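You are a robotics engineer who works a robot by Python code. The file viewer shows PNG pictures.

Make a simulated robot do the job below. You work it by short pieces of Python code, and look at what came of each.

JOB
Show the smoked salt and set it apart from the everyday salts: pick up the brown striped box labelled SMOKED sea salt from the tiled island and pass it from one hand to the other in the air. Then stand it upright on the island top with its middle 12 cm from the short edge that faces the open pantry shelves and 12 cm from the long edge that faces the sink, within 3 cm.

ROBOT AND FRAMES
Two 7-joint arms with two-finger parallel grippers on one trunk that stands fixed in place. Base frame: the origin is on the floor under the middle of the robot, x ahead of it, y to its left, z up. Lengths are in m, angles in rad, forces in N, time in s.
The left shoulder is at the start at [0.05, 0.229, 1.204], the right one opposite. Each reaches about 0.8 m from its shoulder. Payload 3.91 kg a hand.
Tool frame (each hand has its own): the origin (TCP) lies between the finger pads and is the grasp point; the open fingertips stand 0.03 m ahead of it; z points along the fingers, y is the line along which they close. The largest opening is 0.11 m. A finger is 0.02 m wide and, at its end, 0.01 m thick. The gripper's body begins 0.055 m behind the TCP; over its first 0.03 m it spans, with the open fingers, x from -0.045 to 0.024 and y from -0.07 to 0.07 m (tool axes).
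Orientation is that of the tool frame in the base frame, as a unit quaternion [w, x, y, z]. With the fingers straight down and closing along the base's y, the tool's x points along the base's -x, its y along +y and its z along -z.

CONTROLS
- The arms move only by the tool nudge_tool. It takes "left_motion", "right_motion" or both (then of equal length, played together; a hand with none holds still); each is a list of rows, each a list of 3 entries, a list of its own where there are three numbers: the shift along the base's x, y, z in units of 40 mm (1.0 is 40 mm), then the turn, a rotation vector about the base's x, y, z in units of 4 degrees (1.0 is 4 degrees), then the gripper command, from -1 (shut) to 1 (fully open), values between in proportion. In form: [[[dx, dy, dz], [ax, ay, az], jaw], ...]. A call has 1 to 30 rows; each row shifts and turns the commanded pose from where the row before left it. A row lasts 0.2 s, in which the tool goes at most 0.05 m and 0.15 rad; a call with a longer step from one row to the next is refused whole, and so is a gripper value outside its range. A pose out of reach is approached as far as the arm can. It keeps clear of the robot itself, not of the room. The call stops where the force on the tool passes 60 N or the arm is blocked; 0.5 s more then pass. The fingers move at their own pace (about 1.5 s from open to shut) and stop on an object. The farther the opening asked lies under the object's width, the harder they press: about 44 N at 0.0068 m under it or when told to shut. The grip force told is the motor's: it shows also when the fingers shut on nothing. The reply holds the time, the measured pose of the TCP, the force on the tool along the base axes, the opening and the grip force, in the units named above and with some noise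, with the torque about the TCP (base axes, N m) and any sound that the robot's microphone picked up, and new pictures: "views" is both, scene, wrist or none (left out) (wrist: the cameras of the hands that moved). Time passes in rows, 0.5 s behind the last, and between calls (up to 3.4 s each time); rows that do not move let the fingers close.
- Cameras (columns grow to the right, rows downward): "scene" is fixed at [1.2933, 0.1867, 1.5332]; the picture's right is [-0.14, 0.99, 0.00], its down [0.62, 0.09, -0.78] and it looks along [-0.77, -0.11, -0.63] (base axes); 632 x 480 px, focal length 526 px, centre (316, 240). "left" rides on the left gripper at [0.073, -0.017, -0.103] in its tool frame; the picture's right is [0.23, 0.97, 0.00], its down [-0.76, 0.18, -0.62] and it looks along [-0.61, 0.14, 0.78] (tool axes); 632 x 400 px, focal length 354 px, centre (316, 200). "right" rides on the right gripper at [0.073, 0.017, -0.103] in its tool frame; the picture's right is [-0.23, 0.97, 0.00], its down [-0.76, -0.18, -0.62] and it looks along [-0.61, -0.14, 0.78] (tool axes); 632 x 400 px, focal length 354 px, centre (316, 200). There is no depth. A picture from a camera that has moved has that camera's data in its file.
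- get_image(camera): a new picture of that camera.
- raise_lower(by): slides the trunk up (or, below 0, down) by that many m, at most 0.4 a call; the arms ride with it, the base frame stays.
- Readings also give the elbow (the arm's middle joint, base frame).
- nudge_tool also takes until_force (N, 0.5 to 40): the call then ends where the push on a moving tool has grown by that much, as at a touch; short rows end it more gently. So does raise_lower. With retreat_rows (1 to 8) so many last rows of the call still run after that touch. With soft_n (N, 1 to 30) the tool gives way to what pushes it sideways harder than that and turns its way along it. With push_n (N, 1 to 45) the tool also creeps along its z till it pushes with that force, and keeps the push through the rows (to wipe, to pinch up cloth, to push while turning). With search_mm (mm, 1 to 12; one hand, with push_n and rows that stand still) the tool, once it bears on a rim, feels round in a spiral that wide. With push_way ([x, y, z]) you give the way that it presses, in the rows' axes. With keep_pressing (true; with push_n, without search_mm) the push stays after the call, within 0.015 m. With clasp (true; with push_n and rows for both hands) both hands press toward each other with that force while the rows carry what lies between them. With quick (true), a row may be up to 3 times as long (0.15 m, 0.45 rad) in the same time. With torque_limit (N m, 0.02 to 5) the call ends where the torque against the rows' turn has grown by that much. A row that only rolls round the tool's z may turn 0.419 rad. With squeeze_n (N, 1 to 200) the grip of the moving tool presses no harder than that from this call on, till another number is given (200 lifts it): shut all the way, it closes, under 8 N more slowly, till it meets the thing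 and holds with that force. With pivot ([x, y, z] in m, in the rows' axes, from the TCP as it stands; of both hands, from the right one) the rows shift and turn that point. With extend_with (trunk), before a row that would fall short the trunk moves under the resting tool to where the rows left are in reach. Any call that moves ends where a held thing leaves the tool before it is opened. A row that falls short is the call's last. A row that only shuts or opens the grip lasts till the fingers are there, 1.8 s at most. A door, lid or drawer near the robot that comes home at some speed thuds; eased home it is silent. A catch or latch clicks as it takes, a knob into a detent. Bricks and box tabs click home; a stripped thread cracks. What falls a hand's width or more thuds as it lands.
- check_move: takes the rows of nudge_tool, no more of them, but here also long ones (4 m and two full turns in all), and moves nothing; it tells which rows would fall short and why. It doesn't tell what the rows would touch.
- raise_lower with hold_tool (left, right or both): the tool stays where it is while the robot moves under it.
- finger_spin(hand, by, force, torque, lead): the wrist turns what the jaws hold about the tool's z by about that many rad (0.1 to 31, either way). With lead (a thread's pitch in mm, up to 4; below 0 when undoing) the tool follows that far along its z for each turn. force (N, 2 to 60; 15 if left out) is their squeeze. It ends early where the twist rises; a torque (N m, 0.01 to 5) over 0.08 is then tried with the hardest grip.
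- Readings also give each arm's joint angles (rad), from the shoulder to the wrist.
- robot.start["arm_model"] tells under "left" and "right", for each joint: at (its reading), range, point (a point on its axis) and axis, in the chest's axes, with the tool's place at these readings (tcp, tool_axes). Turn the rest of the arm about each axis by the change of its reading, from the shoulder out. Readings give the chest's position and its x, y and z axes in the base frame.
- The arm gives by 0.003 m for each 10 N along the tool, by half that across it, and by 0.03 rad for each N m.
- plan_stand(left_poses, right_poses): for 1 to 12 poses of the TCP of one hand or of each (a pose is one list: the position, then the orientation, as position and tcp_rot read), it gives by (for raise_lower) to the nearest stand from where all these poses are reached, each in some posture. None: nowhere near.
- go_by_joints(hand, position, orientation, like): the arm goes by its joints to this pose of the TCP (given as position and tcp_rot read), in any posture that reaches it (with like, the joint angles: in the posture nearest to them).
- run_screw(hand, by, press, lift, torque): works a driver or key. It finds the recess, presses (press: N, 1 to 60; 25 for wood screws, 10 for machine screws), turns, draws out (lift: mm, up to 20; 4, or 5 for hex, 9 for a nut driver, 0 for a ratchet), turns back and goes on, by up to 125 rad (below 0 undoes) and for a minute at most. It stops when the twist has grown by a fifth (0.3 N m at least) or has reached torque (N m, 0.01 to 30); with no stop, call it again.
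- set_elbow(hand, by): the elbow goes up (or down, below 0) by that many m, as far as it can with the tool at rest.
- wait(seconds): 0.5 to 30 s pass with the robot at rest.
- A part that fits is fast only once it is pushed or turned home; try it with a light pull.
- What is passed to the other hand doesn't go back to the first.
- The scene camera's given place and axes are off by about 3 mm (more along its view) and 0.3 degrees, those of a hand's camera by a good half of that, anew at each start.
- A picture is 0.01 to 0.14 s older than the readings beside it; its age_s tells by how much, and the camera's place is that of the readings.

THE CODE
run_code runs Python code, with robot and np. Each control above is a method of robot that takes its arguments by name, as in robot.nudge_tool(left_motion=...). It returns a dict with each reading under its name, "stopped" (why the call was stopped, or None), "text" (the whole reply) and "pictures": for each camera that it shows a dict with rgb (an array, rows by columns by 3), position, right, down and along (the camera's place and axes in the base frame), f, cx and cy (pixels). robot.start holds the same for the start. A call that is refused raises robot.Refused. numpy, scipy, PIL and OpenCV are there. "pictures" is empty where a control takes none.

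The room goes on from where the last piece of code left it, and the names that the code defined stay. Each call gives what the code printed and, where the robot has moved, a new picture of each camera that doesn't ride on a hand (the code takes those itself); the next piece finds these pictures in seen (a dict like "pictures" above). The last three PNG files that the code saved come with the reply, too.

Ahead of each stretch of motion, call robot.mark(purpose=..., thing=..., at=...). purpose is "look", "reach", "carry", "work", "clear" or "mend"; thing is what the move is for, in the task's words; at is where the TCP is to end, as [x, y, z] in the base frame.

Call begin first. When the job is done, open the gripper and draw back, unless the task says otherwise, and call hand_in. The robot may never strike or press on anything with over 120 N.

Request:
begin()

```text
The code runs in /workdir/runs/start0.
time: 0.0
left_position: [0.3486, 0.2287, 1.2088]
left_tcp_rot: [0.0, -0.001, 1.0, 0.0]
left_ft_force: [-1.3, -0.5, -0.2]
left_torque: [0.03, -0.02, -0.01]
left_gripper_width: 0.1101
left_finger_force: 0.0
left_joint angles: [-0.436, 2.274, 0.885, 2.03, 2.271, -1.552, 0.908]
left_elbow: [0.1517, 0.4556, 1.3911]
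right_position: [0.4731, -0.0911, 1.1622]
right_tcp_rot: [0.0, 0.0, 1.0, 0.001]
right_ft_force: [0.8, -0.1, -0.4]
right_torque: [0.04, 0.02, 0.0]
right_gripper_width: 0.1099
right_finger_force: 0.0
right_joint angles: [1.929, 0.452, -1.599, 1.531, -1.253, 1.71, -2.044]
right_elbow: [0.3201, -0.345, 1.3026]
trunk travel left (down, up): [-0.424, 0.079]
chest position: [-0.0001, -0.0005, 1.2044]
chest axes: [[1.0, 0.0004, 0.0], [-0.0004, 1.0, 0.0], [0.0, 0.0, 1.0]]
at 0 s; pictures: scene
```

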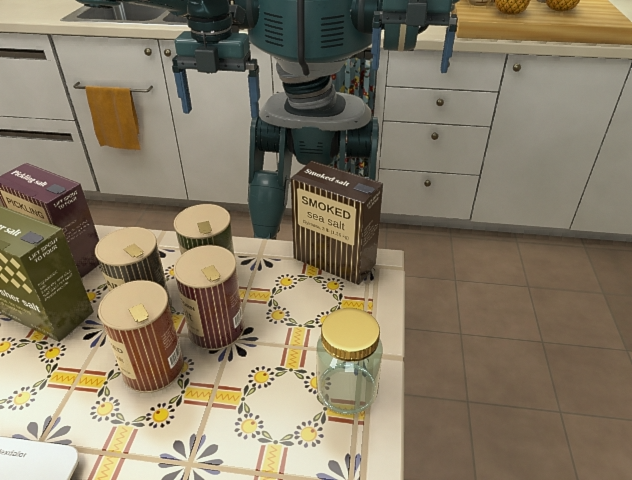

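```python
from PIL import Image
import json
print(robot.start.keys())
print(robot.start['text'])
print(json.dumps(robot.start['arm_model'],default=lambda o:np.array(o).tolist()))
P={}
for c in ['scene','left','right']:
    r=robot.get_image(camera=c)
    print(r.keys())
    p=r['pictures'][c];P[c]=p
    print(c,{k:v for k,v in p.items() if k!='rgb'})
    Image.fromarray(p['rgb']).resize((p['rgb'].shape[1]*2,p['rgb'].shape[0]*2),Image.LANCZOS).save(c+'0.png')
```

```text
dict_keys(['stopped', 'text', 'time', 'left_position', 'left_tcp_rot', 'left_ft_force', 'left_torque', 'left_gripper_width', 'left_finger_force', 'left_joint angles', 'left_elbow', 'right_position', 'right_tcp_rot', 'right_ft_force', 'right_torque', 'right_gripper_width', 'right_finger_force', 'right_joint angles', 'right_elbow', 'trunk travel left (down, up)', 'chest position', 'chest axes', 'pictures', 'arm_model'])
time: 0.0
left_position: [0.3486, 0.2287, 1.2088]
left_tcp_rot: [0.0, -0.001, 1.0, 0.0]
left_ft_force: [-1.3, -0.5, -0.2]
left_torque: [0.03, -0.02, -0.01]
left_gripper_width: 0.1101
left_finger_force: 0.0
left_joint angles: [-0.436, 2.274, 0.885, 2.03, 2.271, -1.552, 0.908]
left_elbow: [0.1517, 0.4556, 1.3911]
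right_position: [0.4731, -0.0911, 1.1622]
right_tcp_rot: [0.0, 0.0, 1.0, 0.001]
right_ft_force: [0.8, -0.1, -0.4]
right_torque: [0.04, 0.02, 0.0]
right_gripper_width: 0.1099
right_finger_force: 0.0
right_joint angles: [1.929, 0.452, -1.599, 1.531, -1.253, 1.71, -2.044]
right_elbow: [0.3201, -0.345, 1.3026]
trunk travel left (down, up): [-0.424, 0.079]
chest position: [-0.0001, -0.0005, 1.2044]
chest axes: [[1.0, 0.0004, 0.0], [-0.0004, 1.0, 0.0], [0.0, 0.0, 1.0]]
{"left": {"at": [-0.43598, 2.27416, 0.88575, 2.02964, 2.27067, -1.55073, 0.90775], "range": [[-1.15192, 2.96706], [-0.40143, 2.56563], [-2.56563, 2.56563], [0.03491, 2.51327], [-2.86234, 2.86234], [-2.00713, 2.00713], [-3.00197, 3.00197]], "point": [[0.05, 0.1646, 0.0], [0.05, 0.229, 0.0], [0.0754, 0.2999, 0.0545], [0.1512, 0.4554, 0.1871], [0.2226, 0.3891, 0.1981], [0.3484, 0.2286, 0.1942], [0.3484, 0.2286, 0.1392]], "axis": [[0.0, -1.0, 0.0], [0.9064, 0.0, -0.4224], [-0.2732, -0.7626, -0.5863], [0.4981, 0.4092, -0.7645], [-0.6168, 0.7869, 0.0194], [-0.787, -0.6169, -0.0005], [-0.0008, 0.0002, 1.0]], "slides": [false, false, false, false, false, false, false], "tcp": [0.3485, 0.2285, 0.0042], "tool_axes": [[-1.0, -0.0018, -0.0008], [-0.0018, 1.0, -0.0002], [0.0008, -0.0002, -1.0]]}, "right": {"at": [1.92824, 0.45221, -1.59837, 1.53118, -1.25315, 1.71042, -2.0443], "range": [[-1.15192, 2.96706], [-0.40143, 2.56563], [-2.56563, 2.56563], [0.03491, 2.51327], [-2.86234, 2.86234], [-2.00713, 2.00713], [-3.00197, 3.00197]], "point": [[0.05, -0.1646, 0.0], [0.05, -0.229, 0.0], [0.1284, -0.2696, 0.0293], [0.3196, -0.3465, 0.1001], [0.3795, -0.2713, 0.1197], [0.4717, -0.0916, 0.1481], [0.4717, -0.0916, 0.0931]], "axis": [[0.0, -1.0, 0.0], [0.3498, 0.0, -0.9368], [0.8426, -0.437, 0.3147], [-0.3384, 0.0248, 0.9407], [0.452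, 0.8811, 0.1394], [-0.8898, 0.4564, -0.0001], [0.0002, 0.0002, -1.0]], "slides": [false, false, false, false, false, false, false], "tcp": [0.4717, -0.0916, -0.0419], "tool_axes": [[-1.0, 0.0005, -0.0002], [0.0005, 1.0, 0.0002], [0.0002, 0.0002, -1.0]]}}
dict_keys(['stopped', 'text', 'taken', 'pictures'])
scene {'position': array([1.2933, 0.1867, 1.5332]), 'right': array([-0.1356,  0.9908,  0.    ]), 'down': array([ 0.6246,  0.0855, -0.7762]), 'along': array([-0.7691, -0.1052, -0.6305]), 'f': 526.0, 'cx': 316.0, 'cy': 240.0, 'age_s': 0.059}
dict_keys(['stopped', 'text', 'taken', 'pictures'])
left {'position': array([0.2755, 0.2113, 1.3119]), 'right': array([-2.278e-01,  9.737e-01, -5.000e-04]), 'down': array([0.761 , 0.1784, 0.6237]), 'along': array([ 0.6073,  0.1417, -0.7817]), 'f': 353.7, 'cx': 316.0, 'cy': 200.0, 'age_s': 0.024}
dict_keys(['stopped', 'text', 'taken', 'pictures'])
right {'position': array([ 0.3997, -0.0759,  1.2659]), 'right': array([ 2.273e-01,  9.738e-01, -8.000e-04]), 'down': array([ 0.7612, -0.1772,  0.6238]), 'along': array([ 0.6074, -0.1424, -0.7816]), 'f': 353.7, 'cx': 316.0, 'cy': 200.0, 'age_s': 0.037}
at 0 s; pictures: scene0.png, left0.png, right0.png
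```

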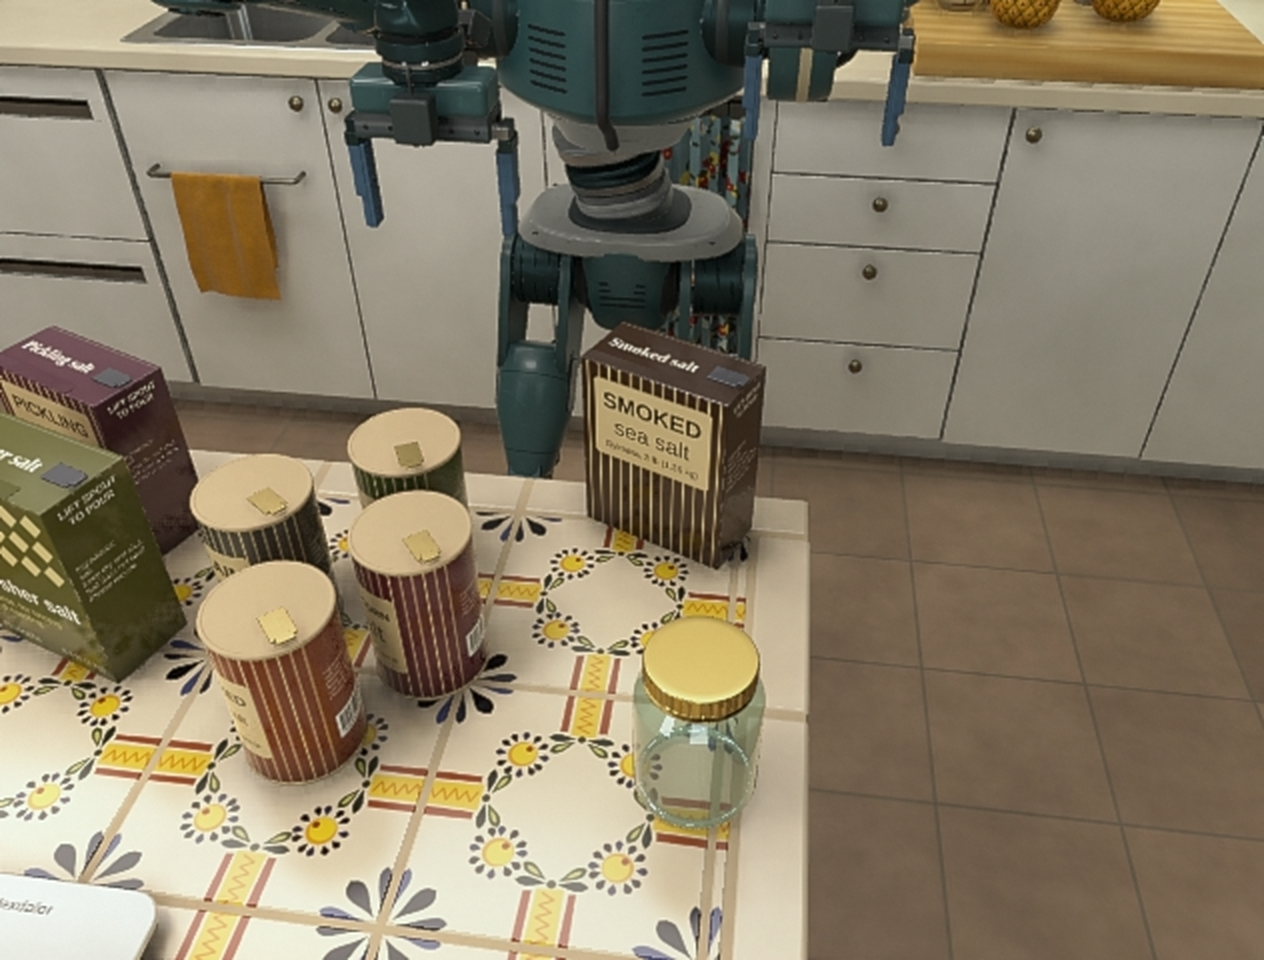

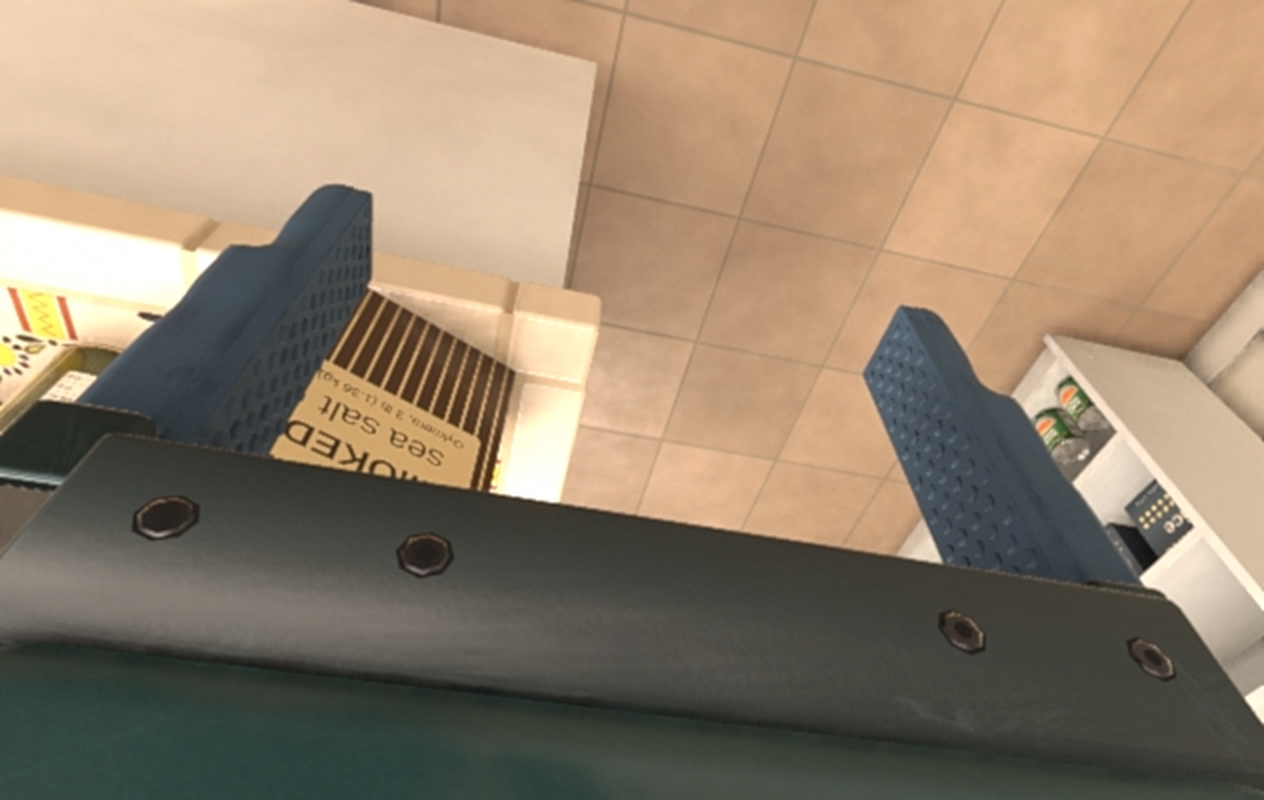

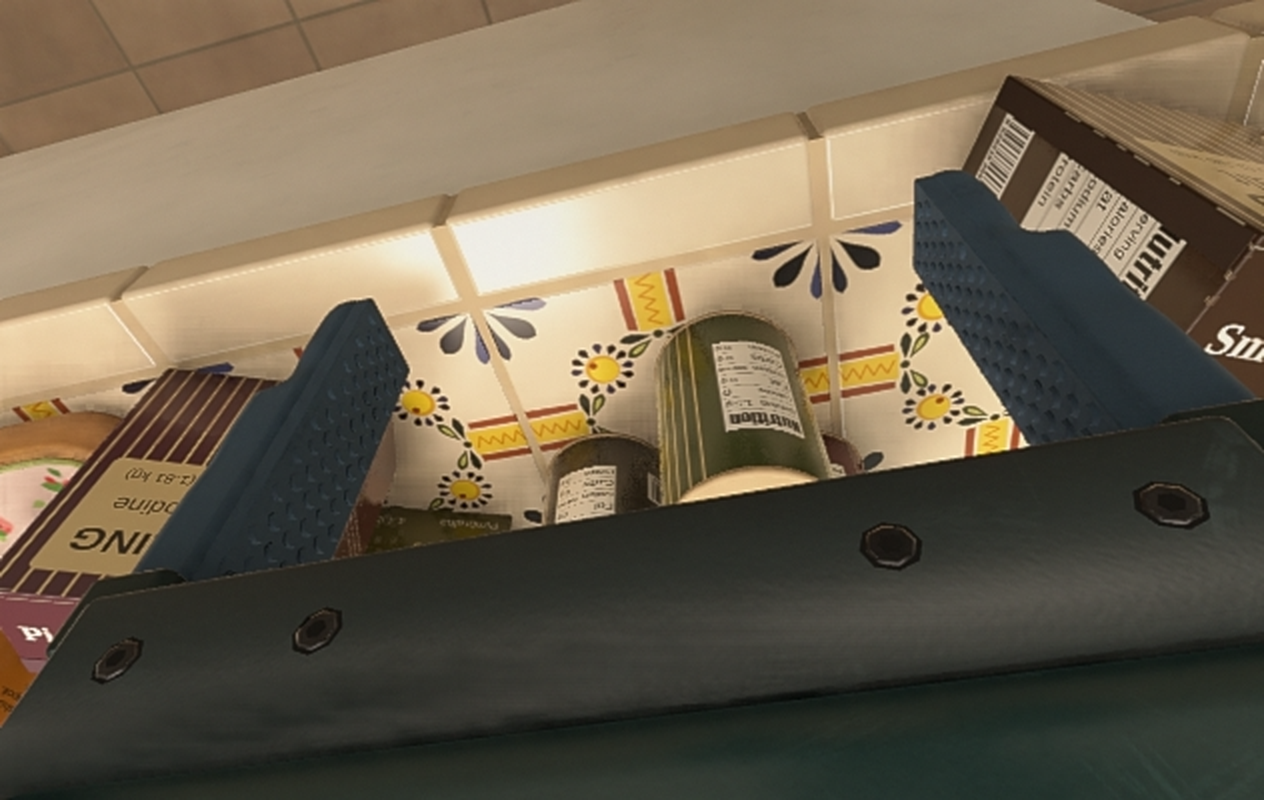

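```python
from PIL import ImageDraw
def ray(p,u,v):
    d=p['along']+p['right']*(u-p['cx'])/p['f']+p['down']*(v-p['cy'])/p['f']
    return np.array(p['position']),d/np.linalg.norm(d)
def onz(p,u,v,z):
    o,d=ray(p,u,v);return o+d*(z-o[2])/d[2]
def tri(*obs):
    A=np.zeros((3,3));b=np.zeros(3);R=[]
    for p,u,v in obs:
        o,d=ray(p,u,v);M=np.eye(3)-np.outer(d,d);A+=M;b+=M@o;R.append((o,M))
    x=np.linalg.solve(A,b)
    return x,[np.linalg.norm(M@(x-o)) for o,M in R]
def proj(p,X):
    d=np.array(X)-p['position'];z=d@p['along']
    return np.array([p['cx']+p['f']*(d@p['right'])/z,p['cy']+p['f']*(d@p['down'])/z])
def zoom(p,box,s,name,pts=(),lines=(),step=10):
    im=Image.fromarray(p['rgb']).crop(box).resize(((box[2]-box[0])*s,(box[3]-box[1])*s),Image.BICUBIC)
    d=ImageDraw.Draw(im)
    for u in range((box[0]//step+1)*step,box[2],step):
        d.line([((u-box[0])*s,0),((u-box[0])*s,8)],fill='cyan');d.text(((u-box[0])*s+2,8),str(u),fill='cyan')
    for v in range((box[1]//step+1)*step,box[3],step):
        d.line([(0,(v-box[1])*s),(8,(v-box[1])*s)],fill='cyan');d.text((10,(v-box[1])*s-5),str(v),fill='cyan')
    f=lambda q:((q[0]-box[0])*s,(q[1]-box[1])*s)
    for X in pts:
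        x,y=f(proj(p,X));d.ellipse([x-3,y-3,x+3,y+3],outline='lime')
    for a,b in lines:
        d.line([f(proj(p,a)),f(proj(p,b))],fill='lime')
    im.save(name)
zoom(P['scene'],(270,145,420,305),7,'a.png')
zoom(P['left'],(120,110,320,265),6,'b.png')
zoom(P['right'],(380,0,632,215),5,'c.png')
```

```text
at 0 s; pictures: a.png, b.png, c.png
```

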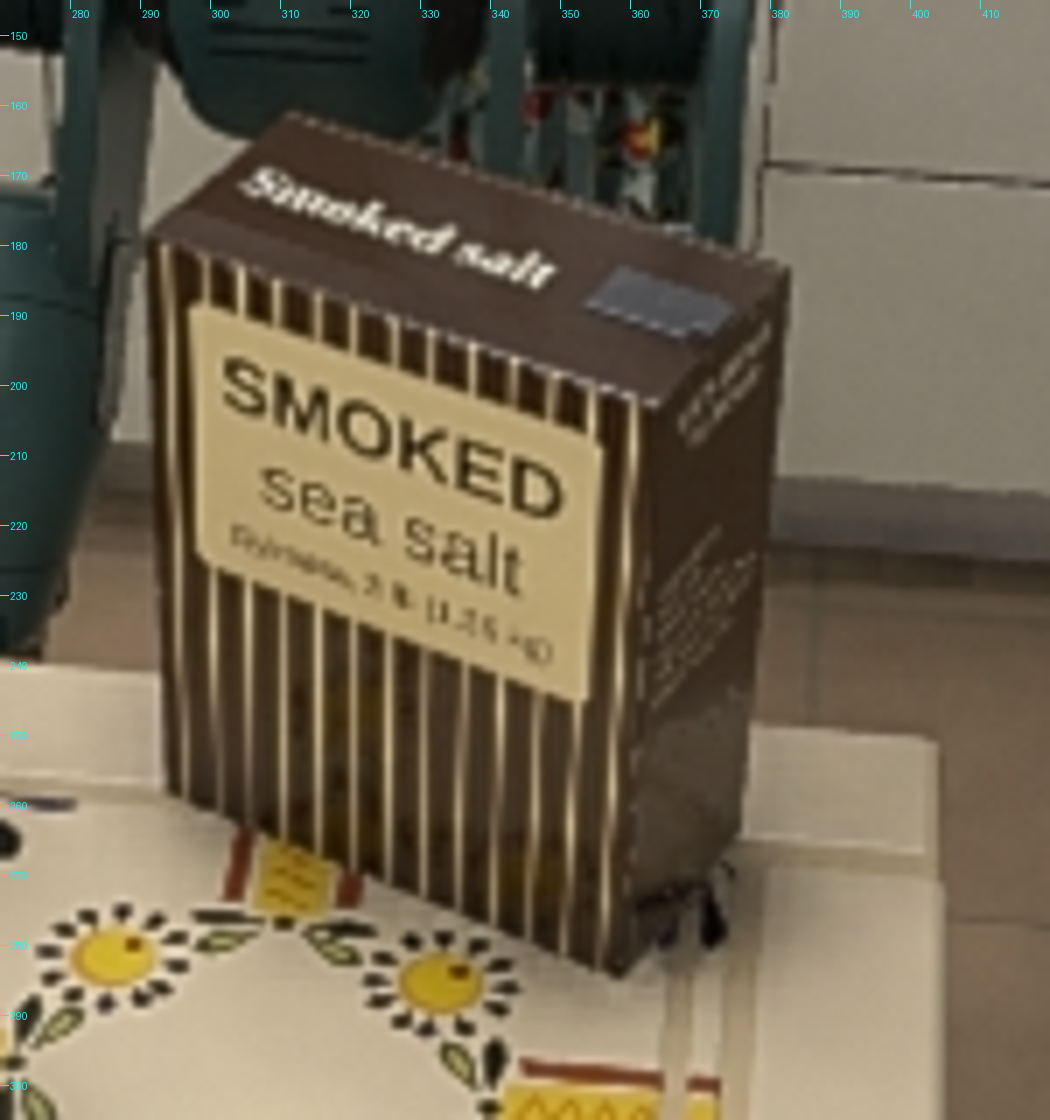

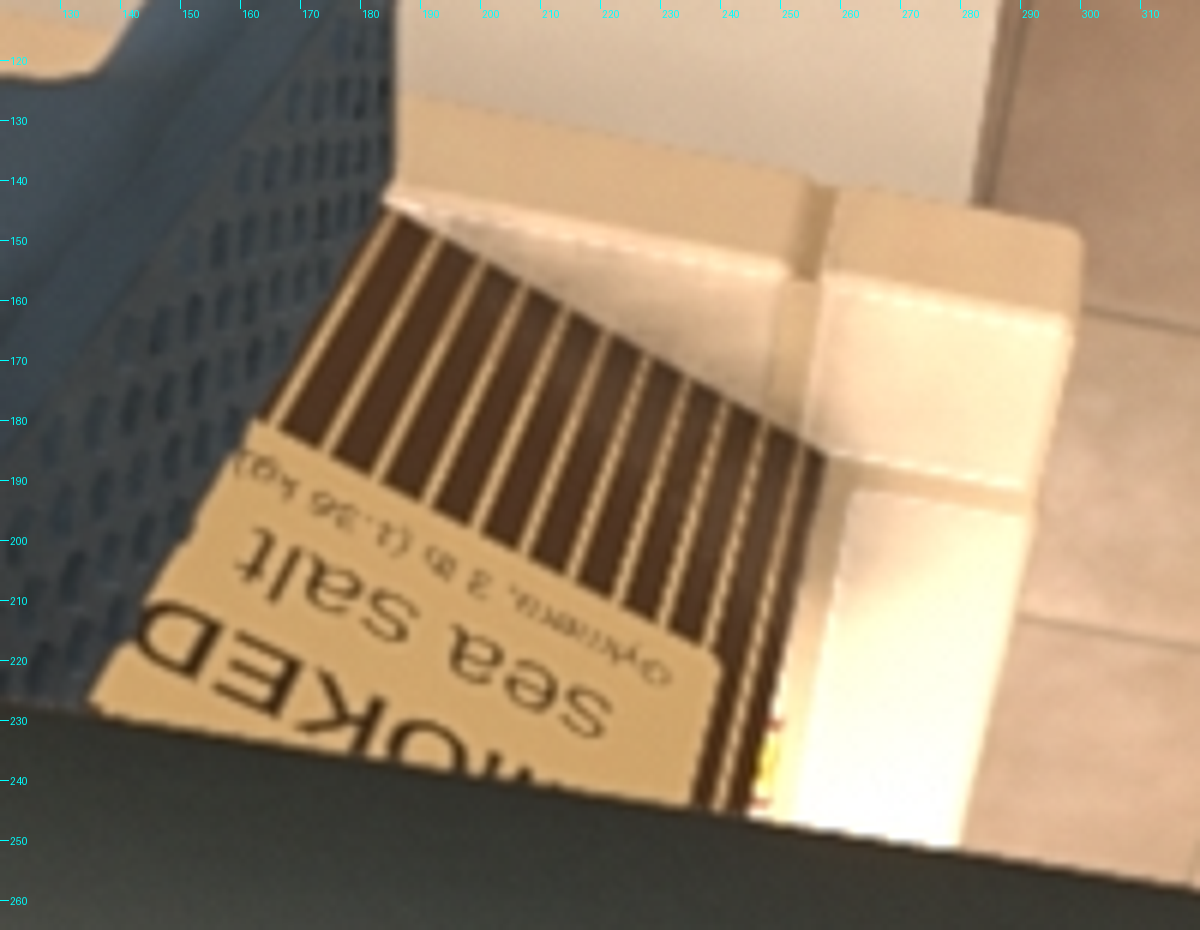

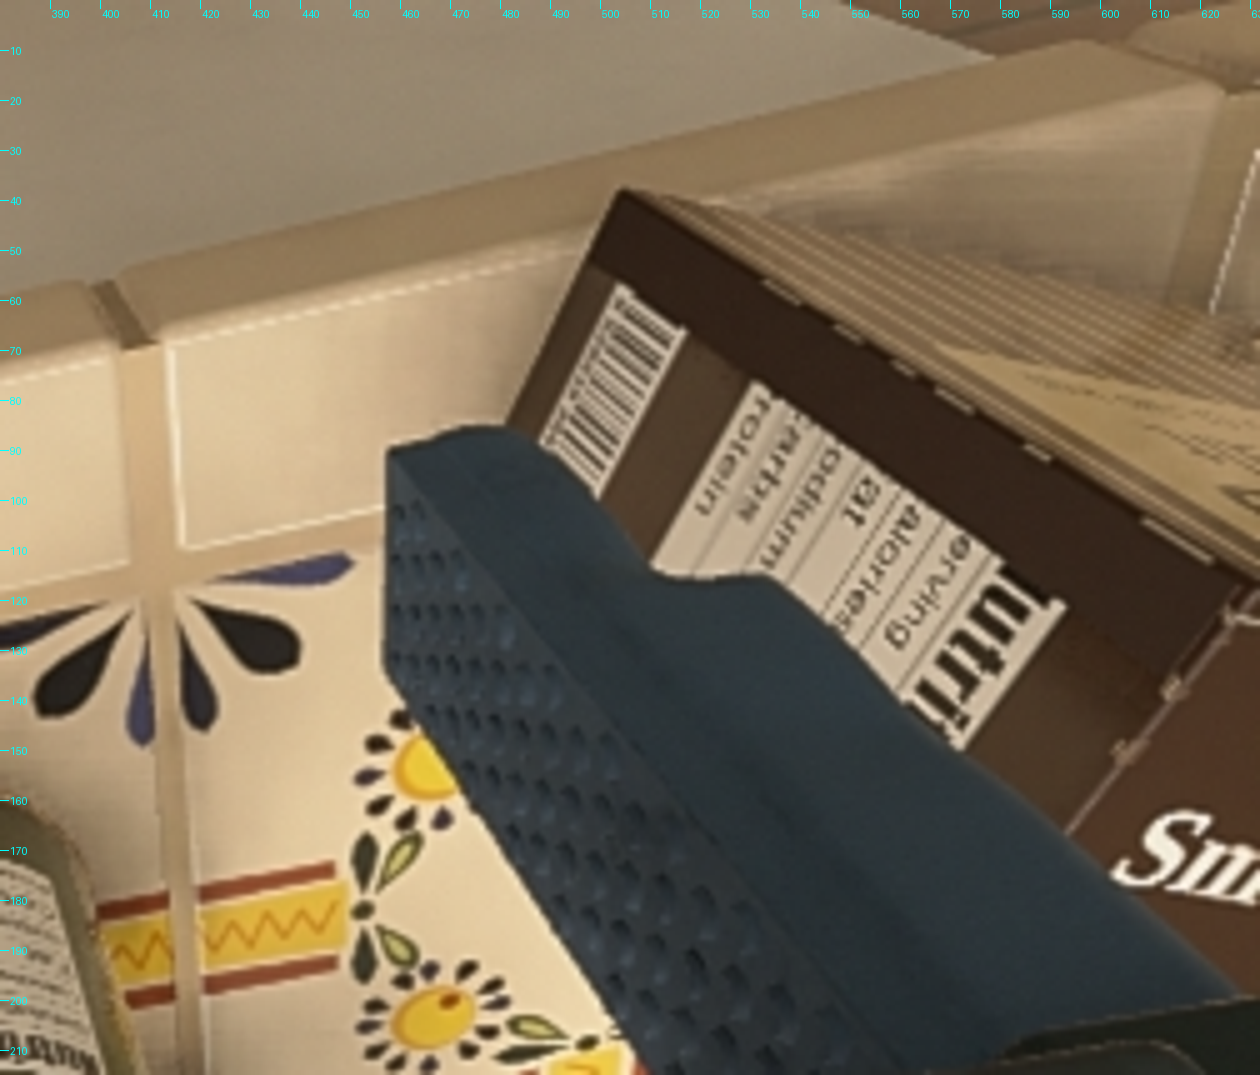

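```python
np.set_printoptions(precision=4,suppress=True)
S,L,Rr=P['scene'],P['left'],P['right']
print('corner',tri((S,404,250.7),(L,299,163)))
print('joint',tri((S,376,266.5),(L,256,188)))
print('joint2',tri((S,255.5,256.5),(Rr,411,115.5)))
print('flower',tri((S,286,281.5),(Rr,467,153)))
print('flower2',tri((S,277.5,315.5),(Rr,467.5,203.5)))
print('top corner',tri((S,311.5,161.2),(Rr,628,117)))
print('bot corner',tri((S,375.5,266),(L,258,186)))
for z in [0.89,0.9,0.91,0.92]:
    print(z,[onz(S,*q,z) for q in [(294,258.5),(358.5,284.8),(404,250.7),(404.5,300),(403.5,479),(100,226),(280,240.5)]])
    print('  L',onz(L,258,186,z),onz(L,185,144.5,z),onz(L,299,163,z),onz(L,279.5,251,z),' R',onz(Rr,504.5,38,z),onz(Rr,410,69,z),onz(Rr,60,150,z))
```

```text
corner (array([0.5349, 0.2477, 0.9041]), [np.float64(0.00033152646878971826), np.float64(0.0003315264687896905)])
joint (array([0.5886, 0.1972, 0.9066]), [np.float64(0.0008267356934411057), np.float64(0.0008267356934410841)])
joint2 (array([ 0.589 , -0.0171,  0.9058]), [np.float64(0.003801939624577449), np.float64(0.003801939624577436)])
flower (array([0.6495, 0.0468, 0.9079]), [np.float64(0.00020312803324060565), np.float64(0.00020312803324060887)])
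flower2 (array([0.7286, 0.0486, 0.908 ]), [np.float64(0.001426181890437618), np.float64(0.0014261818904376085)])
top corner (array([0.5276, 0.0759, 1.0774]), [np.float64(0.001823898843356167), np.float64(0.0018238988433560194)])
bot corner (array([0.5856, 0.1979, 0.905 ]), [np.float64(0.00077090645770067), np.float64(0.0007709064577005622)])
0.89 [array([0.5683, 0.0463, 0.89  ]), array([0.6222, 0.1702, 0.89  ]), array([0.5179, 0.2487, 0.89  ]), array([0.6486, 0.2504, 0.89  ]), array([0.9611, 0.2511, 0.89  ]), array([ 0.5233, -0.3558,  0.89  ]), array([0.5197, 0.0105, 0.89  ])]
  L [0.5971 0.1982 0.89  ] [0.5501 0.0928 0.89  ] [0.5438 0.2493 0.89  ] [0.7272 0.2521 0.89  ]  R [0.5334 0.0852 0.89  ] [ 0.5429 -0.0083  0.89  ] [ 0.5447 -0.4315  0.89  ]
0.9 [array([0.5796, 0.0484, 0.9   ]), array([0.6326, 0.1705, 0.9   ]), array([0.53  , 0.2477, 0.9   ]), array([0.6587, 0.2494, 0.9   ]), array([0.9662, 0.2501, 0.9   ]), array([ 0.5353, -0.3473,  0.9   ]), array([0.5317, 0.0132, 0.9   ])]
  L [0.5894 0.1985 0.9   ] [0.5435 0.0956 0.9   ] [0.5375 0.2484 0.9   ] [0.7165 0.2512 0.9   ]  R [0.5299 0.081  0.9   ] [ 0.5391 -0.0101  0.9   ] [ 0.5408 -0.422   0.9   ]
0.91 [array([0.5908, 0.0506, 0.91  ]), array([0.643 , 0.1707, 0.91  ]), array([0.5421, 0.2468, 0.91  ]), array([0.6687, 0.2485, 0.91  ]), array([0.9714, 0.2491, 0.91  ]), array([ 0.5473, -0.3389,  0.91  ]), array([0.5437, 0.016 , 0.91  ])]
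  L [0.5818 0.1988 0.91  ] [0.537  0.0984 0.91  ] [0.5311 0.2475 0.91  ] [0.7058 0.2502 0.91  ]  R [0.5263 0.0767 0.91  ] [ 0.5353 -0.0119  0.91  ] [ 0.537  -0.4125  0.91  ]
0.92 [array([0.6021, 0.0528, 0.92  ]), array([0.6535, 0.171 , 0.92  ]), array([0.5541, 0.2458, 0.92  ]), array([0.6787, 0.2475, 0.92  ]), array([0.9766, 0.2481, 0.92  ]), array([ 0.5592, -0.3305,  0.92  ]), array([0.5558, 0.0187, 0.92  ])]
  L [0.5742 0.1991 0.92  ] [0.5305 0.1013 0.92  ] [0.5247 0.2466 0.92  ] [0.6951 0.2492 0.92  ]  R [0.5228 0.0724 0.92  ] [ 0.5315 -0.0137  0.92  ] [ 0.5331 -0.4031  0.92  ]
at 0 s; pictures: none, as the robot has not moved
```

```python
from scipy.optimize import least_squares
from scipy.spatial.transform import Rotation as Rot
ZT=0.905
def corner(q,a,b,c):
    cx,cy,yaw,T,W,H=q
    n=np.array([np.cos(yaw),np.sin(yaw),0]);w=np.array([-np.sin(yaw),np.cos(yaw),0])
    return np.array([cx,cy,ZT])+a*T/2*n+b*W/2*w+np.array([0,0,c*H])
obs=[(S,(1,-1,0),(294,258.5)),(S,(1,1,0),(358.5,284.8)),(S,(1,-1,1),(291,178.5)),(S,(1,1,1),(363.5,203)),(S,(-1,1,1),(383,183.5)),(S,(-1,-1,1),(311.5,161)),
(L,(-1,1,0),(258,186)),(Rr,(-1,-1,0),(504.5,37.5)),(Rr,(-1,-1,1),(628,117))]
f=lambda q:np.concatenate([proj(p,corner(q,*k))-uv for p,k,uv in obs])
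r=least_squares(f,[0.58,0.12,-0.45,0.06,0.13,0.17]);BQ=r.x;print(BQ,np.degrees(BQ[2]),r.fun)
for k in [(1,-1,0),(1,1,0),(-1,1,0),(-1,-1,0)]:print(k,corner(BQ,*k))
def edges(cf):
    E=[]
    for a in (-1,1):
        for b in (-1,1):E.append((cf(a,b,0),cf(a,b,1)))
        for c in (0,1):
            E.append((cf(a,-1,c),cf(a,1,c)));E.append((cf(-1,a,c),cf(1,a,c)))
    return E
TG=np.array([0.656,0.129,ZT])
print('jar base',onz(S,347,391,ZT),'lid',[onz(S,351,329,z) for z in (1.02,1.03,1.04)])
for n,q in dict(green=(202,221),red=(205.5,266),orange=(133.5,305),blk=(126.5,246)).items():print(n,[onz(S,*q,z) for z in (1.04,)])
print('red base front',onz(S,212,349,ZT),onz(S,243,328,ZT))
q2=BQ.copy();q2[:2]=TG[:2]
zoom(S,(150,130,450,430),4,'a.png',pts=[TG],lines=edges(lambda a,b,c:corner(BQ,a,b,c))+edges(lambda a,b,c:corner(q2,a,b,c)),step=20)
```

```text
[ 0.5845  0.1239 -0.4416  0.0639  0.1324  0.1726] -25.304380931937665 [ 0.5253  0.0031 -0.4267  1.5225  0.7635 -0.8967  0.3684  0.51    0.5408
  0.4948  2.067  -0.4663 -0.7287 -1.157  -1.1395 -0.0549 -0.2309  0.1041]
(1, -1, 0) [0.5851 0.0504 0.905 ]
(1, 1, 0) [0.6417 0.1701 0.905 ]
(-1, 1, 0) [0.5839 0.1974 0.905 ]
(-1, -1, 0) [0.5273 0.0777 0.905 ]
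jar base [0.8532 0.1703 0.905 ] lid [array([0.8403, 0.17  , 1.02  ]), array([0.8491, 0.1703, 1.03  ]), array([0.858 , 0.1706, 1.04  ])]
green [array([ 0.6693, -0.0777,  1.04  ])]
red [array([ 0.77  , -0.0412,  1.04  ])]
orange [array([ 0.8555, -0.111 ,  1.04  ])]
blk [array([ 0.7432, -0.1691,  1.04  ])]
red base front [ 0.8068 -0.0383  0.905 ] [ 0.7598 -0.002   0.905 ]
at 0 s; pictures: a.png
```

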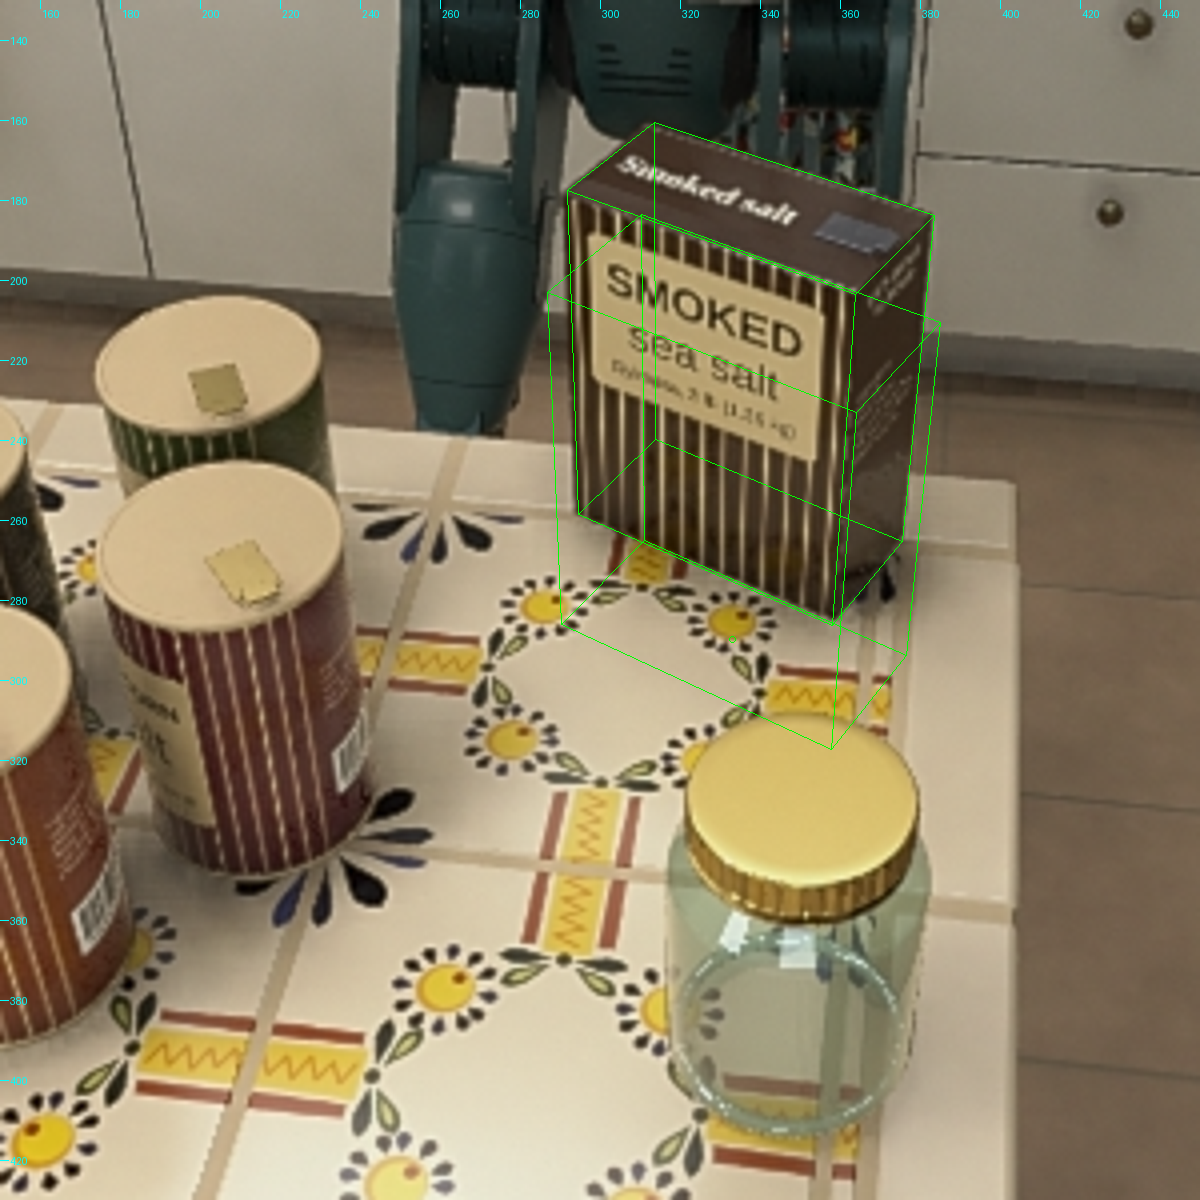

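```python
from scipy.spatial.transform import Slerp
from scipy.interpolate import CubicSpline
UP=np.array([0,0,1.])
def R_of(q): return Rot.from_quat([q[1],q[2],q[3],q[0]])
def q_of(R):
    x,y,z,w=R.as_quat();return [w,x,y,z]
def frame(x,z): return Rot.from_matrix(np.column_stack([x,np.cross(z,x),z]))
def wdir(deg): return np.array([np.cos(np.radians(deg)),np.sin(np.radians(deg)),0])
def right_pose(c,deg,s=0.024,h=0.09,beta=5,back=0):
    w=wdir(deg);b=np.radians(beta);z=w*np.cos(b)-UP*np.sin(b);x=w*np.sin(b)+UP*np.cos(b)
    return np.array(c)-w*s+UP*h-z*back,frame(x,z)
def left_pose(c,deg,s=0.008,h=0.146,alpha=28,back=0):
    w=wdir(deg);a=np.radians(alpha);z=-w*np.sin(a)-UP*np.cos(a);x=w*np.cos(a)-UP*np.sin(a)
    return np.array(c)+w*s+UP*h-z*back,frame(x,z)
def pose(st,h): return np.array(st[h+'_position']),R_of(st[h+'_tcp_rot'])
def pl(p): return [float(v) for v in list(p[0])+q_of(p[1])]
def ease(n,ramp=0.25):
    t=(np.arange(n)+0.5)/n;v=np.minimum(1,np.minimum(t,1-t)/ramp);v=np.sin(v*np.pi/2)
    return np.concatenate([[0],np.cumsum(v)/v.sum()]).clip(0,1)
def bez(C,t):
    C=[np.array(c,float) for c in C]
    while len(C)>1:C=[a*(1-t)+b*t for a,b in zip(C,C[1:])]
    return C[0]
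def path(p0,p1,n,via=(),rspan=(0,1),ramp=0.25):
    sl=Slerp([0,1],Rot.concatenate([p0[1],p1[1]]))
    return [(bez([p0[0],*via,p1[0]],t),sl(float(np.clip((t-rspan[0])/(rspan[1]-rspan[0]),0,1)))) for t in ease(n,ramp)]
def rows(ps,jaw):
    out=[]
    for i,(a,b) in enumerate(zip(ps,ps[1:])):
        out.append([((b[0]-a[0])/0.04).tolist(),(np.degrees((b[1]*a[1].inv()).as_rotvec())/4).tolist(),float(jaw[i] if np.ndim(jaw) else jaw)])
    print('rows',len(out),'max step',round(max(np.linalg.norm(r[0])*0.04 for r in out),4),round(max(np.radians(np.linalg.norm(r[1])*4) for r in out),4))
    return out
C0=np.array([BQ[0],BQ[1],ZT]);W0=90+np.degrees(BQ[2])
CH=np.array([0.54,0.10,ZT+0.115]);WH=98;WT=120
st=robot.start
pre=right_pose(C0,W0,back=0.10);gr=right_pose(C0,W0)
print(pre[0],gr[0])
print(robot.plan_stand(right_poses=[pl(pre),pl(gr),pl(right_pose(CH,WH)),pl(right_pose(CH,WH,back=0.12))])['text'])
print(robot.plan_stand(left_poses=[pl(left_pose(CH,WH,back=0.08)),pl(left_pose(CH,WH)),pl(left_pose(TG,WT)),pl(left_pose(TG,WT,back=0.12))])['text'])
ps=path(pose(st,'right'),pre,21,via=[right_pose(C0,W0,back=0.17)[0]+UP*0.02],ramp=0.2)
r1=rows(ps,1)
r2=rows(path(pre,gr,6),1)
c=robot.check_move(right_motion=r1+r2);print(c)
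```

```text
[0.5316 0.0122 1.0037] [0.5742 0.1022 0.995 ]
by: -0.1
by: 0.0
rows 21 max step 0.0141 0.1296
rows 6 max step 0.02 0.0
{'stopped': None, 'text': 'every row is in reach', 'every row is in reach': '', 'pictures': {}}
at 0 s; pictures: scene
```

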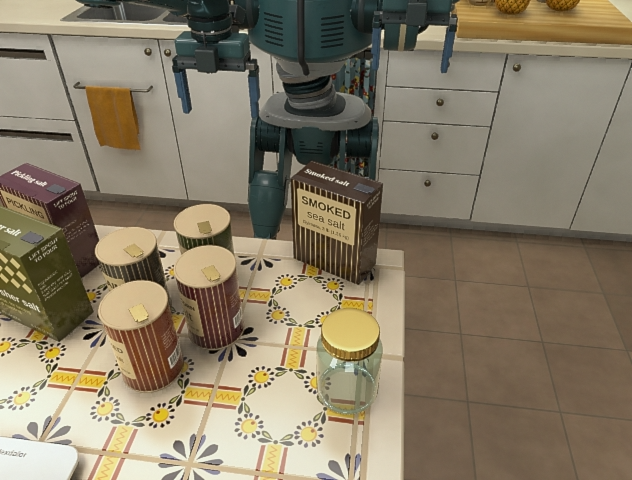

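```python
for n,p in dict(pre=pre,gr=gr,ho=right_pose(CH,WH),back=right_pose(CH,WH,back=0.12)).items():
    print(n,robot.plan_stand(right_poses=[pl(p)])['text'])
def jump(a,b): return [((b[0]-a[0])/0.04).tolist(),(np.degrees((b[1]*a[1].inv()).as_rotvec())/4).tolist(),1.0]
import io,contextlib
for ch,wh in [((0.54,0.10),98),((0.54,0.10),85),((0.54,0.06),90),((0.50,0.06),95),((0.56,0.10),80)]:
    c=np.array([*ch,ZT+0.115])
    seq=[pre,gr,right_pose(c,wh),right_pose(c,wh,back=0.12)]
    print(ch,wh,robot.check_move(right_motion=r1+[jump(a,b) for a,b in zip(seq,seq[1:])])['text'])
    seq=[pose(st,'left'),left_pose(c,wh,back=0.08),left_pose(c,wh),left_pose(TG+UP*0.04,WT),left_pose(TG,WT),left_pose(TG,WT,back=0.12)]
    print('   L',robot.check_move(left_motion=[jump(a,b) for a,b in zip(seq,seq[1:])])['text'])
for p,R in ps[::2]:
    pts=p+R.apply([[0,0.065,0.03],[0,-0.065,0.03],[0.095,0.017,-0.103],[0,0,-0.19]])
    print(np.round(pts,3).tolist())
```

```text
pre by: 0.0
gr by: -0.1
ho by: -0.1
back by: 0.0
(0.54, 0.1) 98 every row is in reach
   L left hand would fall short: row 3, 4, 5 (row 3: joint 1, 2 at its end (1 is at the shoulder); short by 0.116 m and 0.332 rad; another posture of the arm reaches the last pose; with extend_with the robot looks for a place from which the rows are in reach)
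(0.54, 0.1) 85 every row is in reach
   L left hand would fall short: row 1, 2, 3, 4, 5 (row 1: joint 1, 2 at its end (1 is at the shoulder); short by 0.007 m and 0.035 rad; another posture of the arm reaches the last pose; with extend_with the robot looks for a place from which the rows are in reach)
(0.54, 0.06) 90 every row is in reach
   L left hand would fall short: row 1, 2, 3, 4, 5 (row 1: joint 1, 2 at its end (1 is at the shoulder); short by 0.02 m and 0.122 rad; another posture of the arm reaches the last pose; with extend_with the robot looks for a place from which the rows are in reach)
(0.5, 0.06) 95 every row is in reach
   L left hand would fall short: row 3, 4, 5 (row 3: joint 1, 2 at its end (1 is at the shoulder); short by 0.15 m and 0.367 rad; another posture of the arm reaches the last pose; with extend_with the robot looks for a place from which the rows are in reach)
(0.56, 0.1) 80 every row is in reach
   L left hand would fall short: row 1, 2, 3, 4, 5 (row 1: joint 1, 2 at its end (1 is at the shoulder); short by 0.031 m and 0.227 rad; another posture of the arm reaches the last pose; with extend_with the robot looks for a place from which the rows are in reach)
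[[0.473, -0.026, 1.132], [0.473, -0.156, 1.132], [0.378, -0.074, 1.265], [0.473, -0.091, 1.352]]
[[0.479, -0.021, 1.126], [0.47, -0.151, 1.118], [0.385, -0.071, 1.259], [0.482, -0.099, 1.341]]
[[0.493, -0.011, 1.11], [0.463, -0.135, 1.086], [0.404, -0.066, 1.245], [0.501, -0.12, 1.312]]
[[0.51, -0.002, 1.095], [0.456, -0.114, 1.056], [0.424, -0.063, 1.229], [0.515, -0.143, 1.276]]
[[0.528, 0.004, 1.08], [0.451, -0.089, 1.032], [0.444, -0.064, 1.212], [0.523, -0.164, 1.236]]
[[0.545, 0.008, 1.066], [0.449, -0.062, 1.013], [0.462, -0.066, 1.196], [0.523, -0.181, 1.195]]
[[0.561, 0.01, 1.053], [0.45, -0.033, 1.001], [0.478, -0.071, 1.178], [0.517, -0.192, 1.153]]
[[0.576, 0.01, 1.039], [0.454, -0.005, 0.994], [0.491, -0.075, 1.159], [0.504, -0.195, 1.112]]
[[0.588, 0.01, 1.025], [0.463, 0.023, 0.993], [0.5, -0.079, 1.14], [0.487, -0.19, 1.074]]
[[0.598, 0.01, 1.011], [0.474, 0.049, 0.996], [0.505, -0.081, 1.121], [0.467, -0.176, 1.041]]
[[0.603, 0.011, 1.002], [0.484, 0.065, 1.0], [0.507, -0.081, 1.109], [0.453, -0.161, 1.023]]
at 0 s; pictures: scene
```

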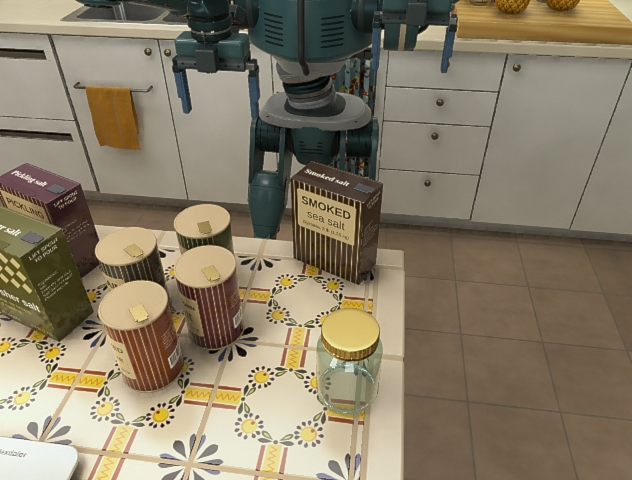

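```python
AM=robot.start['arm_model']
def fk(h,q,chest=np.array([0,0,1.2044])):
    m=AM[h];R=np.eye(3);t=np.zeros(3);pts=[]
    for i in range(7):
        p=np.array(m['point'][i]);a=np.array(m['axis'][i]);a=a/np.linalg.norm(a)
        pts.append(R@p+t+chest)
        Ri=Rot.from_rotvec(a*(q[i]-m['at'][i])).as_matrix()
        t=t+R@(p-Ri@p);R=R@Ri
    return R@np.array(m['tcp'])+t+chest,Rot.from_matrix(R@np.array(m['tool_axes']).T),pts
def ik(h,P_,q0,wq=1e-3,chest=np.array([0,0,1.2044])):
    lo,hi=np.array(AM[h]['range']).T
    def f(q):
        p,R,_=fk(h,q,chest);return np.concatenate([p-P_[0],0.3*(R*P_[1].inv()).as_rotvec(),wq*(q-q0)])
    r=least_squares(f,np.clip(q0,lo+0.051,hi-0.051),bounds=(lo+0.05,hi-0.05),max_nfev=60)
    return r.x,np.linalg.norm(r.fun[:6])
qL=np.array(st['left_joint angles'])
tp=left_pose(CH,WH,back=0.11);print(tp[0])
rng=np.random.default_rng(0);lo,hi=np.array(AM['left']['range']).T
sols=[]
for i in range(60):
    q,e=ik('left',tp,rng.uniform(lo,hi))
    if e<1e-3:
        tr=np.array([fk('left',qL+(q-qL)*t)[0] for t in np.linspace(0,1,21)])
        a,b=tr[0],tr[-1];d=b-a
        dev=np.linalg.norm(tr-a-np.outer(np.clip((tr-a)@d/(d@d),0,1),d),axis=1).max()
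        sols.append((dev,tr[:,2].min(),q,fk('left',q)[2][3]))
for s in sorted(sols,key=lambda s:s[0]):print(round(s[0],3),round(s[1],3),np.round(s[2],2),np.round(s[3],2))
```

```text
[0.5317 0.1591 1.2631]
0.015 1.208 [-1.1   2.5   1.54  1.23  2.2  -1.57 -0.73] [0.28 0.4  1.32]
0.18 1.181 [ 2.1   0.63 -1.71  1.23  2.26 -1.53 -0.76] [0.28 0.4  1.33]
0.206 1.182 [ 1.74  0.58 -1.05  1.23  1.84 -1.81 -0.62] [0.31 0.38 1.26]
0.214 1.208 [-0.98  2.52  1.32  1.23 -0.8   1.49  2.34] [0.27 0.39 1.35]
0.214 1.208 [-0.98  2.52  1.33  1.23 -0.8   1.49  2.34] [0.27 0.39 1.35]
0.214 1.208 [-0.98  2.52  1.33  1.23 -0.81  1.49  2.34] [0.27 0.39 1.35]
0.214 1.208 [-0.98  2.52  1.33  1.23 -0.81  1.49  2.34] [0.27 0.39 1.35]
0.214 1.208 [-0.99  2.52  1.33  1.23 -0.81  1.49  2.34] [0.27 0.39 1.35]
0.215 1.208 [-0.99  2.52  1.33  1.23 -0.81  1.49  2.34] [0.27 0.39 1.35]
0.215 1.208 [-0.99  2.52  1.33  1.23 -0.81  1.49  2.35] [0.27 0.39 1.35]
0.215 1.208 [-0.99  2.52  1.33  1.23 -0.81  1.49  2.35] [0.27 0.39 1.35]
0.218 1.178 [ 1.6   0.49 -0.77  1.23  1.64 -1.96 -0.59] [0.33 0.36 1.23]
0.218 1.178 [ 1.6   0.49 -0.77  1.23  1.64 -1.96 -0.59] [0.33 0.36 1.23]
0.218 1.178 [ 1.6   0.49 -0.77  1.23  1.64 -1.96 -0.59] [0.33 0.36 1.23]
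0.218 1.178 [ 1.6   0.49 -0.77  1.23  1.64 -1.96 -0.59] [0.33 0.36 1.23]
0.218 1.178 [ 1.6   0.49 -0.77  1.23  1.64 -1.96 -0.59] [0.33 0.36 1.23]
0.218 1.178 [ 1.6   0.49 -0.77  1.23  1.64 -1.96 -0.59] [0.33 0.36 1.23]
0.331 1.208 [ 2.5   0.42 -2.52  1.23 -0.23  1.31  2.02] [0.24 0.35 1.42]
0.331 1.208 [ 2.5   0.42 -2.52  1.23 -0.23  1.31  2.02] [0.24 0.35 1.42]
0.371 1.208 [ 2.15  0.63 -1.79  1.23 -0.82  1.5   2.35] [0.27 0.4  1.34]
0.388 1.208 [ 1.83  0.61 -1.24  1.23 -1.18  1.72  2.49] [0.3  0.39 1.28]
0.401 1.208 [ 1.6   0.49 -0.77  1.23 -1.5   1.96  2.55] [0.33 0.36 1.23]
0.401 1.208 [ 1.6   0.49 -0.77  1.23 -1.5   1.96  2.55] [0.33 0.36 1.23]
0.401 1.208 [ 1.6   0.49 -0.77  1.23 -1.5   1.96  2.55] [0.33 0.36 1.23]
0.671 0.977 [ 2.49 -0.35  2.5   1.23 -2.05 -1.66 -1.85] [0.24 0.13 1.43]
0.671 0.977 [ 2.49 -0.35  2.5   1.23 -2.05 -1.66 -1.85] [0.24 0.13 1.43]
0.674 0.975 [ 2.5  -0.34  2.52  1.23 -2.06 -1.65 -1.85] [0.24 0.14 1.43]
0.765 0.904 [ 2.49 -0.35  2.5   1.23  1.09  1.66  1.29] [0.24 0.13 1.43]
0.765 0.904 [ 2.49 -0.35  2.5   1.23  1.09  1.66  1.29] [0.24 0.13 1.43]
0.765 0.904 [ 2.49 -0.35  2.5   1.23  1.09  1.66  1.29] [0.24 0.13 1.43]
0.765 0.904 [ 2.49 -0.35  2.5   1.23  1.09  1.66  1.29] [0.24 0.13 1.43]
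0.765 0.904 [ 2.49 -0.35  2.5   1.23  1.09  1.66  1.29] [0.24 0.13 1.43]
0.765 0.904 [ 2.49 -0.35  2.5   1.23  1.09  1.66  1.29] [0.24 0.13 1.43]
0.765 0.904 [ 2.49 -0.35  2.5   1.23  1.09  1.66  1.29] [0.24 0.13 1.43]
at 0 s; pictures: none, as the robot has not moved
```

```python
tp=left_pose(CH,WH,back=0.10)
q,e=ik('left',tp,np.array([2.1,0.63,-1.71,1.23,2.26,-1.53,-0.76]));qlike=q.copy();print(q,e)
ok=e<2e-3
for p in [left_pose(CH,WH),left_pose(TG+UP*0.06,WT),left_pose(TG,WT),left_pose(TG,WT,back=0.12)]:
    q,e=ik('left',p,q);print(np.round(q,2),round(e,5));ok&=e<2e-3
if ok:
    robot.mark(purpose='reach',thing='handover place for the smoked salt box',at=tp[0].tolist())
    try:
        st=robot.go_by_joints(hand='left',position=tp[0].tolist(),orientation=[float(v) for v in q_of(tp[1])],like=qlike.tolist())
        print(st['text'])
        seq=[pose(st,'left'),left_pose(CH,WH),left_pose(TG+UP*0.06,WT),left_pose(TG,WT),left_pose(TG,WT,back=0.12)]
        print('L',robot.check_move(left_motion=[jump(a,b) for a,b in zip(seq,seq[1:])])['text'])
    except robot.Refused as ex: print('refused',ex)
```

```text
[ 2.0858  0.6353 -1.712   1.2496  2.2577 -1.5061 -0.7574] 2.626474822194391e-07
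[ 1.96  0.6  -1.76  1.39  2.18 -1.28 -0.7 ] 0.0
[ 1.82  0.42 -1.84  0.93  2.12 -1.17 -0.61] 0.0
[ 1.73  0.43 -1.86  0.97  2.1  -1.06 -0.63] 0.0
[ 1.92  0.58 -1.83  1.08  2.13 -1.25 -0.6 ] 0.0
time: 5.2
left_position: [0.5316, 0.1548, 1.2547]
left_tcp_rot: [0.18, 0.635, 0.734, -0.159]
left_ft_force: [0.0, 0.4, -0.2]
left_torque: [-0.04, 0.01, -0.03]
left_gripper_width: 0.1101
left_finger_force: 0.2
left_joint angles: [2.026, 0.637, -1.611, 1.246, 2.19, -1.548, -0.726]
left_elbow: [0.2862, 0.3976, 1.3185]
right_position: [0.4731, -0.0909, 1.1623]
right_tcp_rot: [0.0, 0.0, 1.0, 0.001]
right_ft_force: [-0.1, -0.5, -1.0]
right_torque: [0.0, 0.0, 0.0]
right_gripper_width: 0.1099
right_finger_force: 0.1
right_joint angles: [1.925, 0.452, -1.597, 1.532, -1.257, 1.71, -2.044]
right_elbow: [0.3201, -0.345, 1.3026]
trunk travel left (down, up): [-0.424, 0.079]
chest position: [-0.0008, 0.0003, 1.2053]
chest axes: [[1.0, 0.0, 0.0], [0.0, 1.0, -0.0001], [0.0, 0.0001, 1.0]]
L every row is in reach
at 5 s; pictures: scene
```

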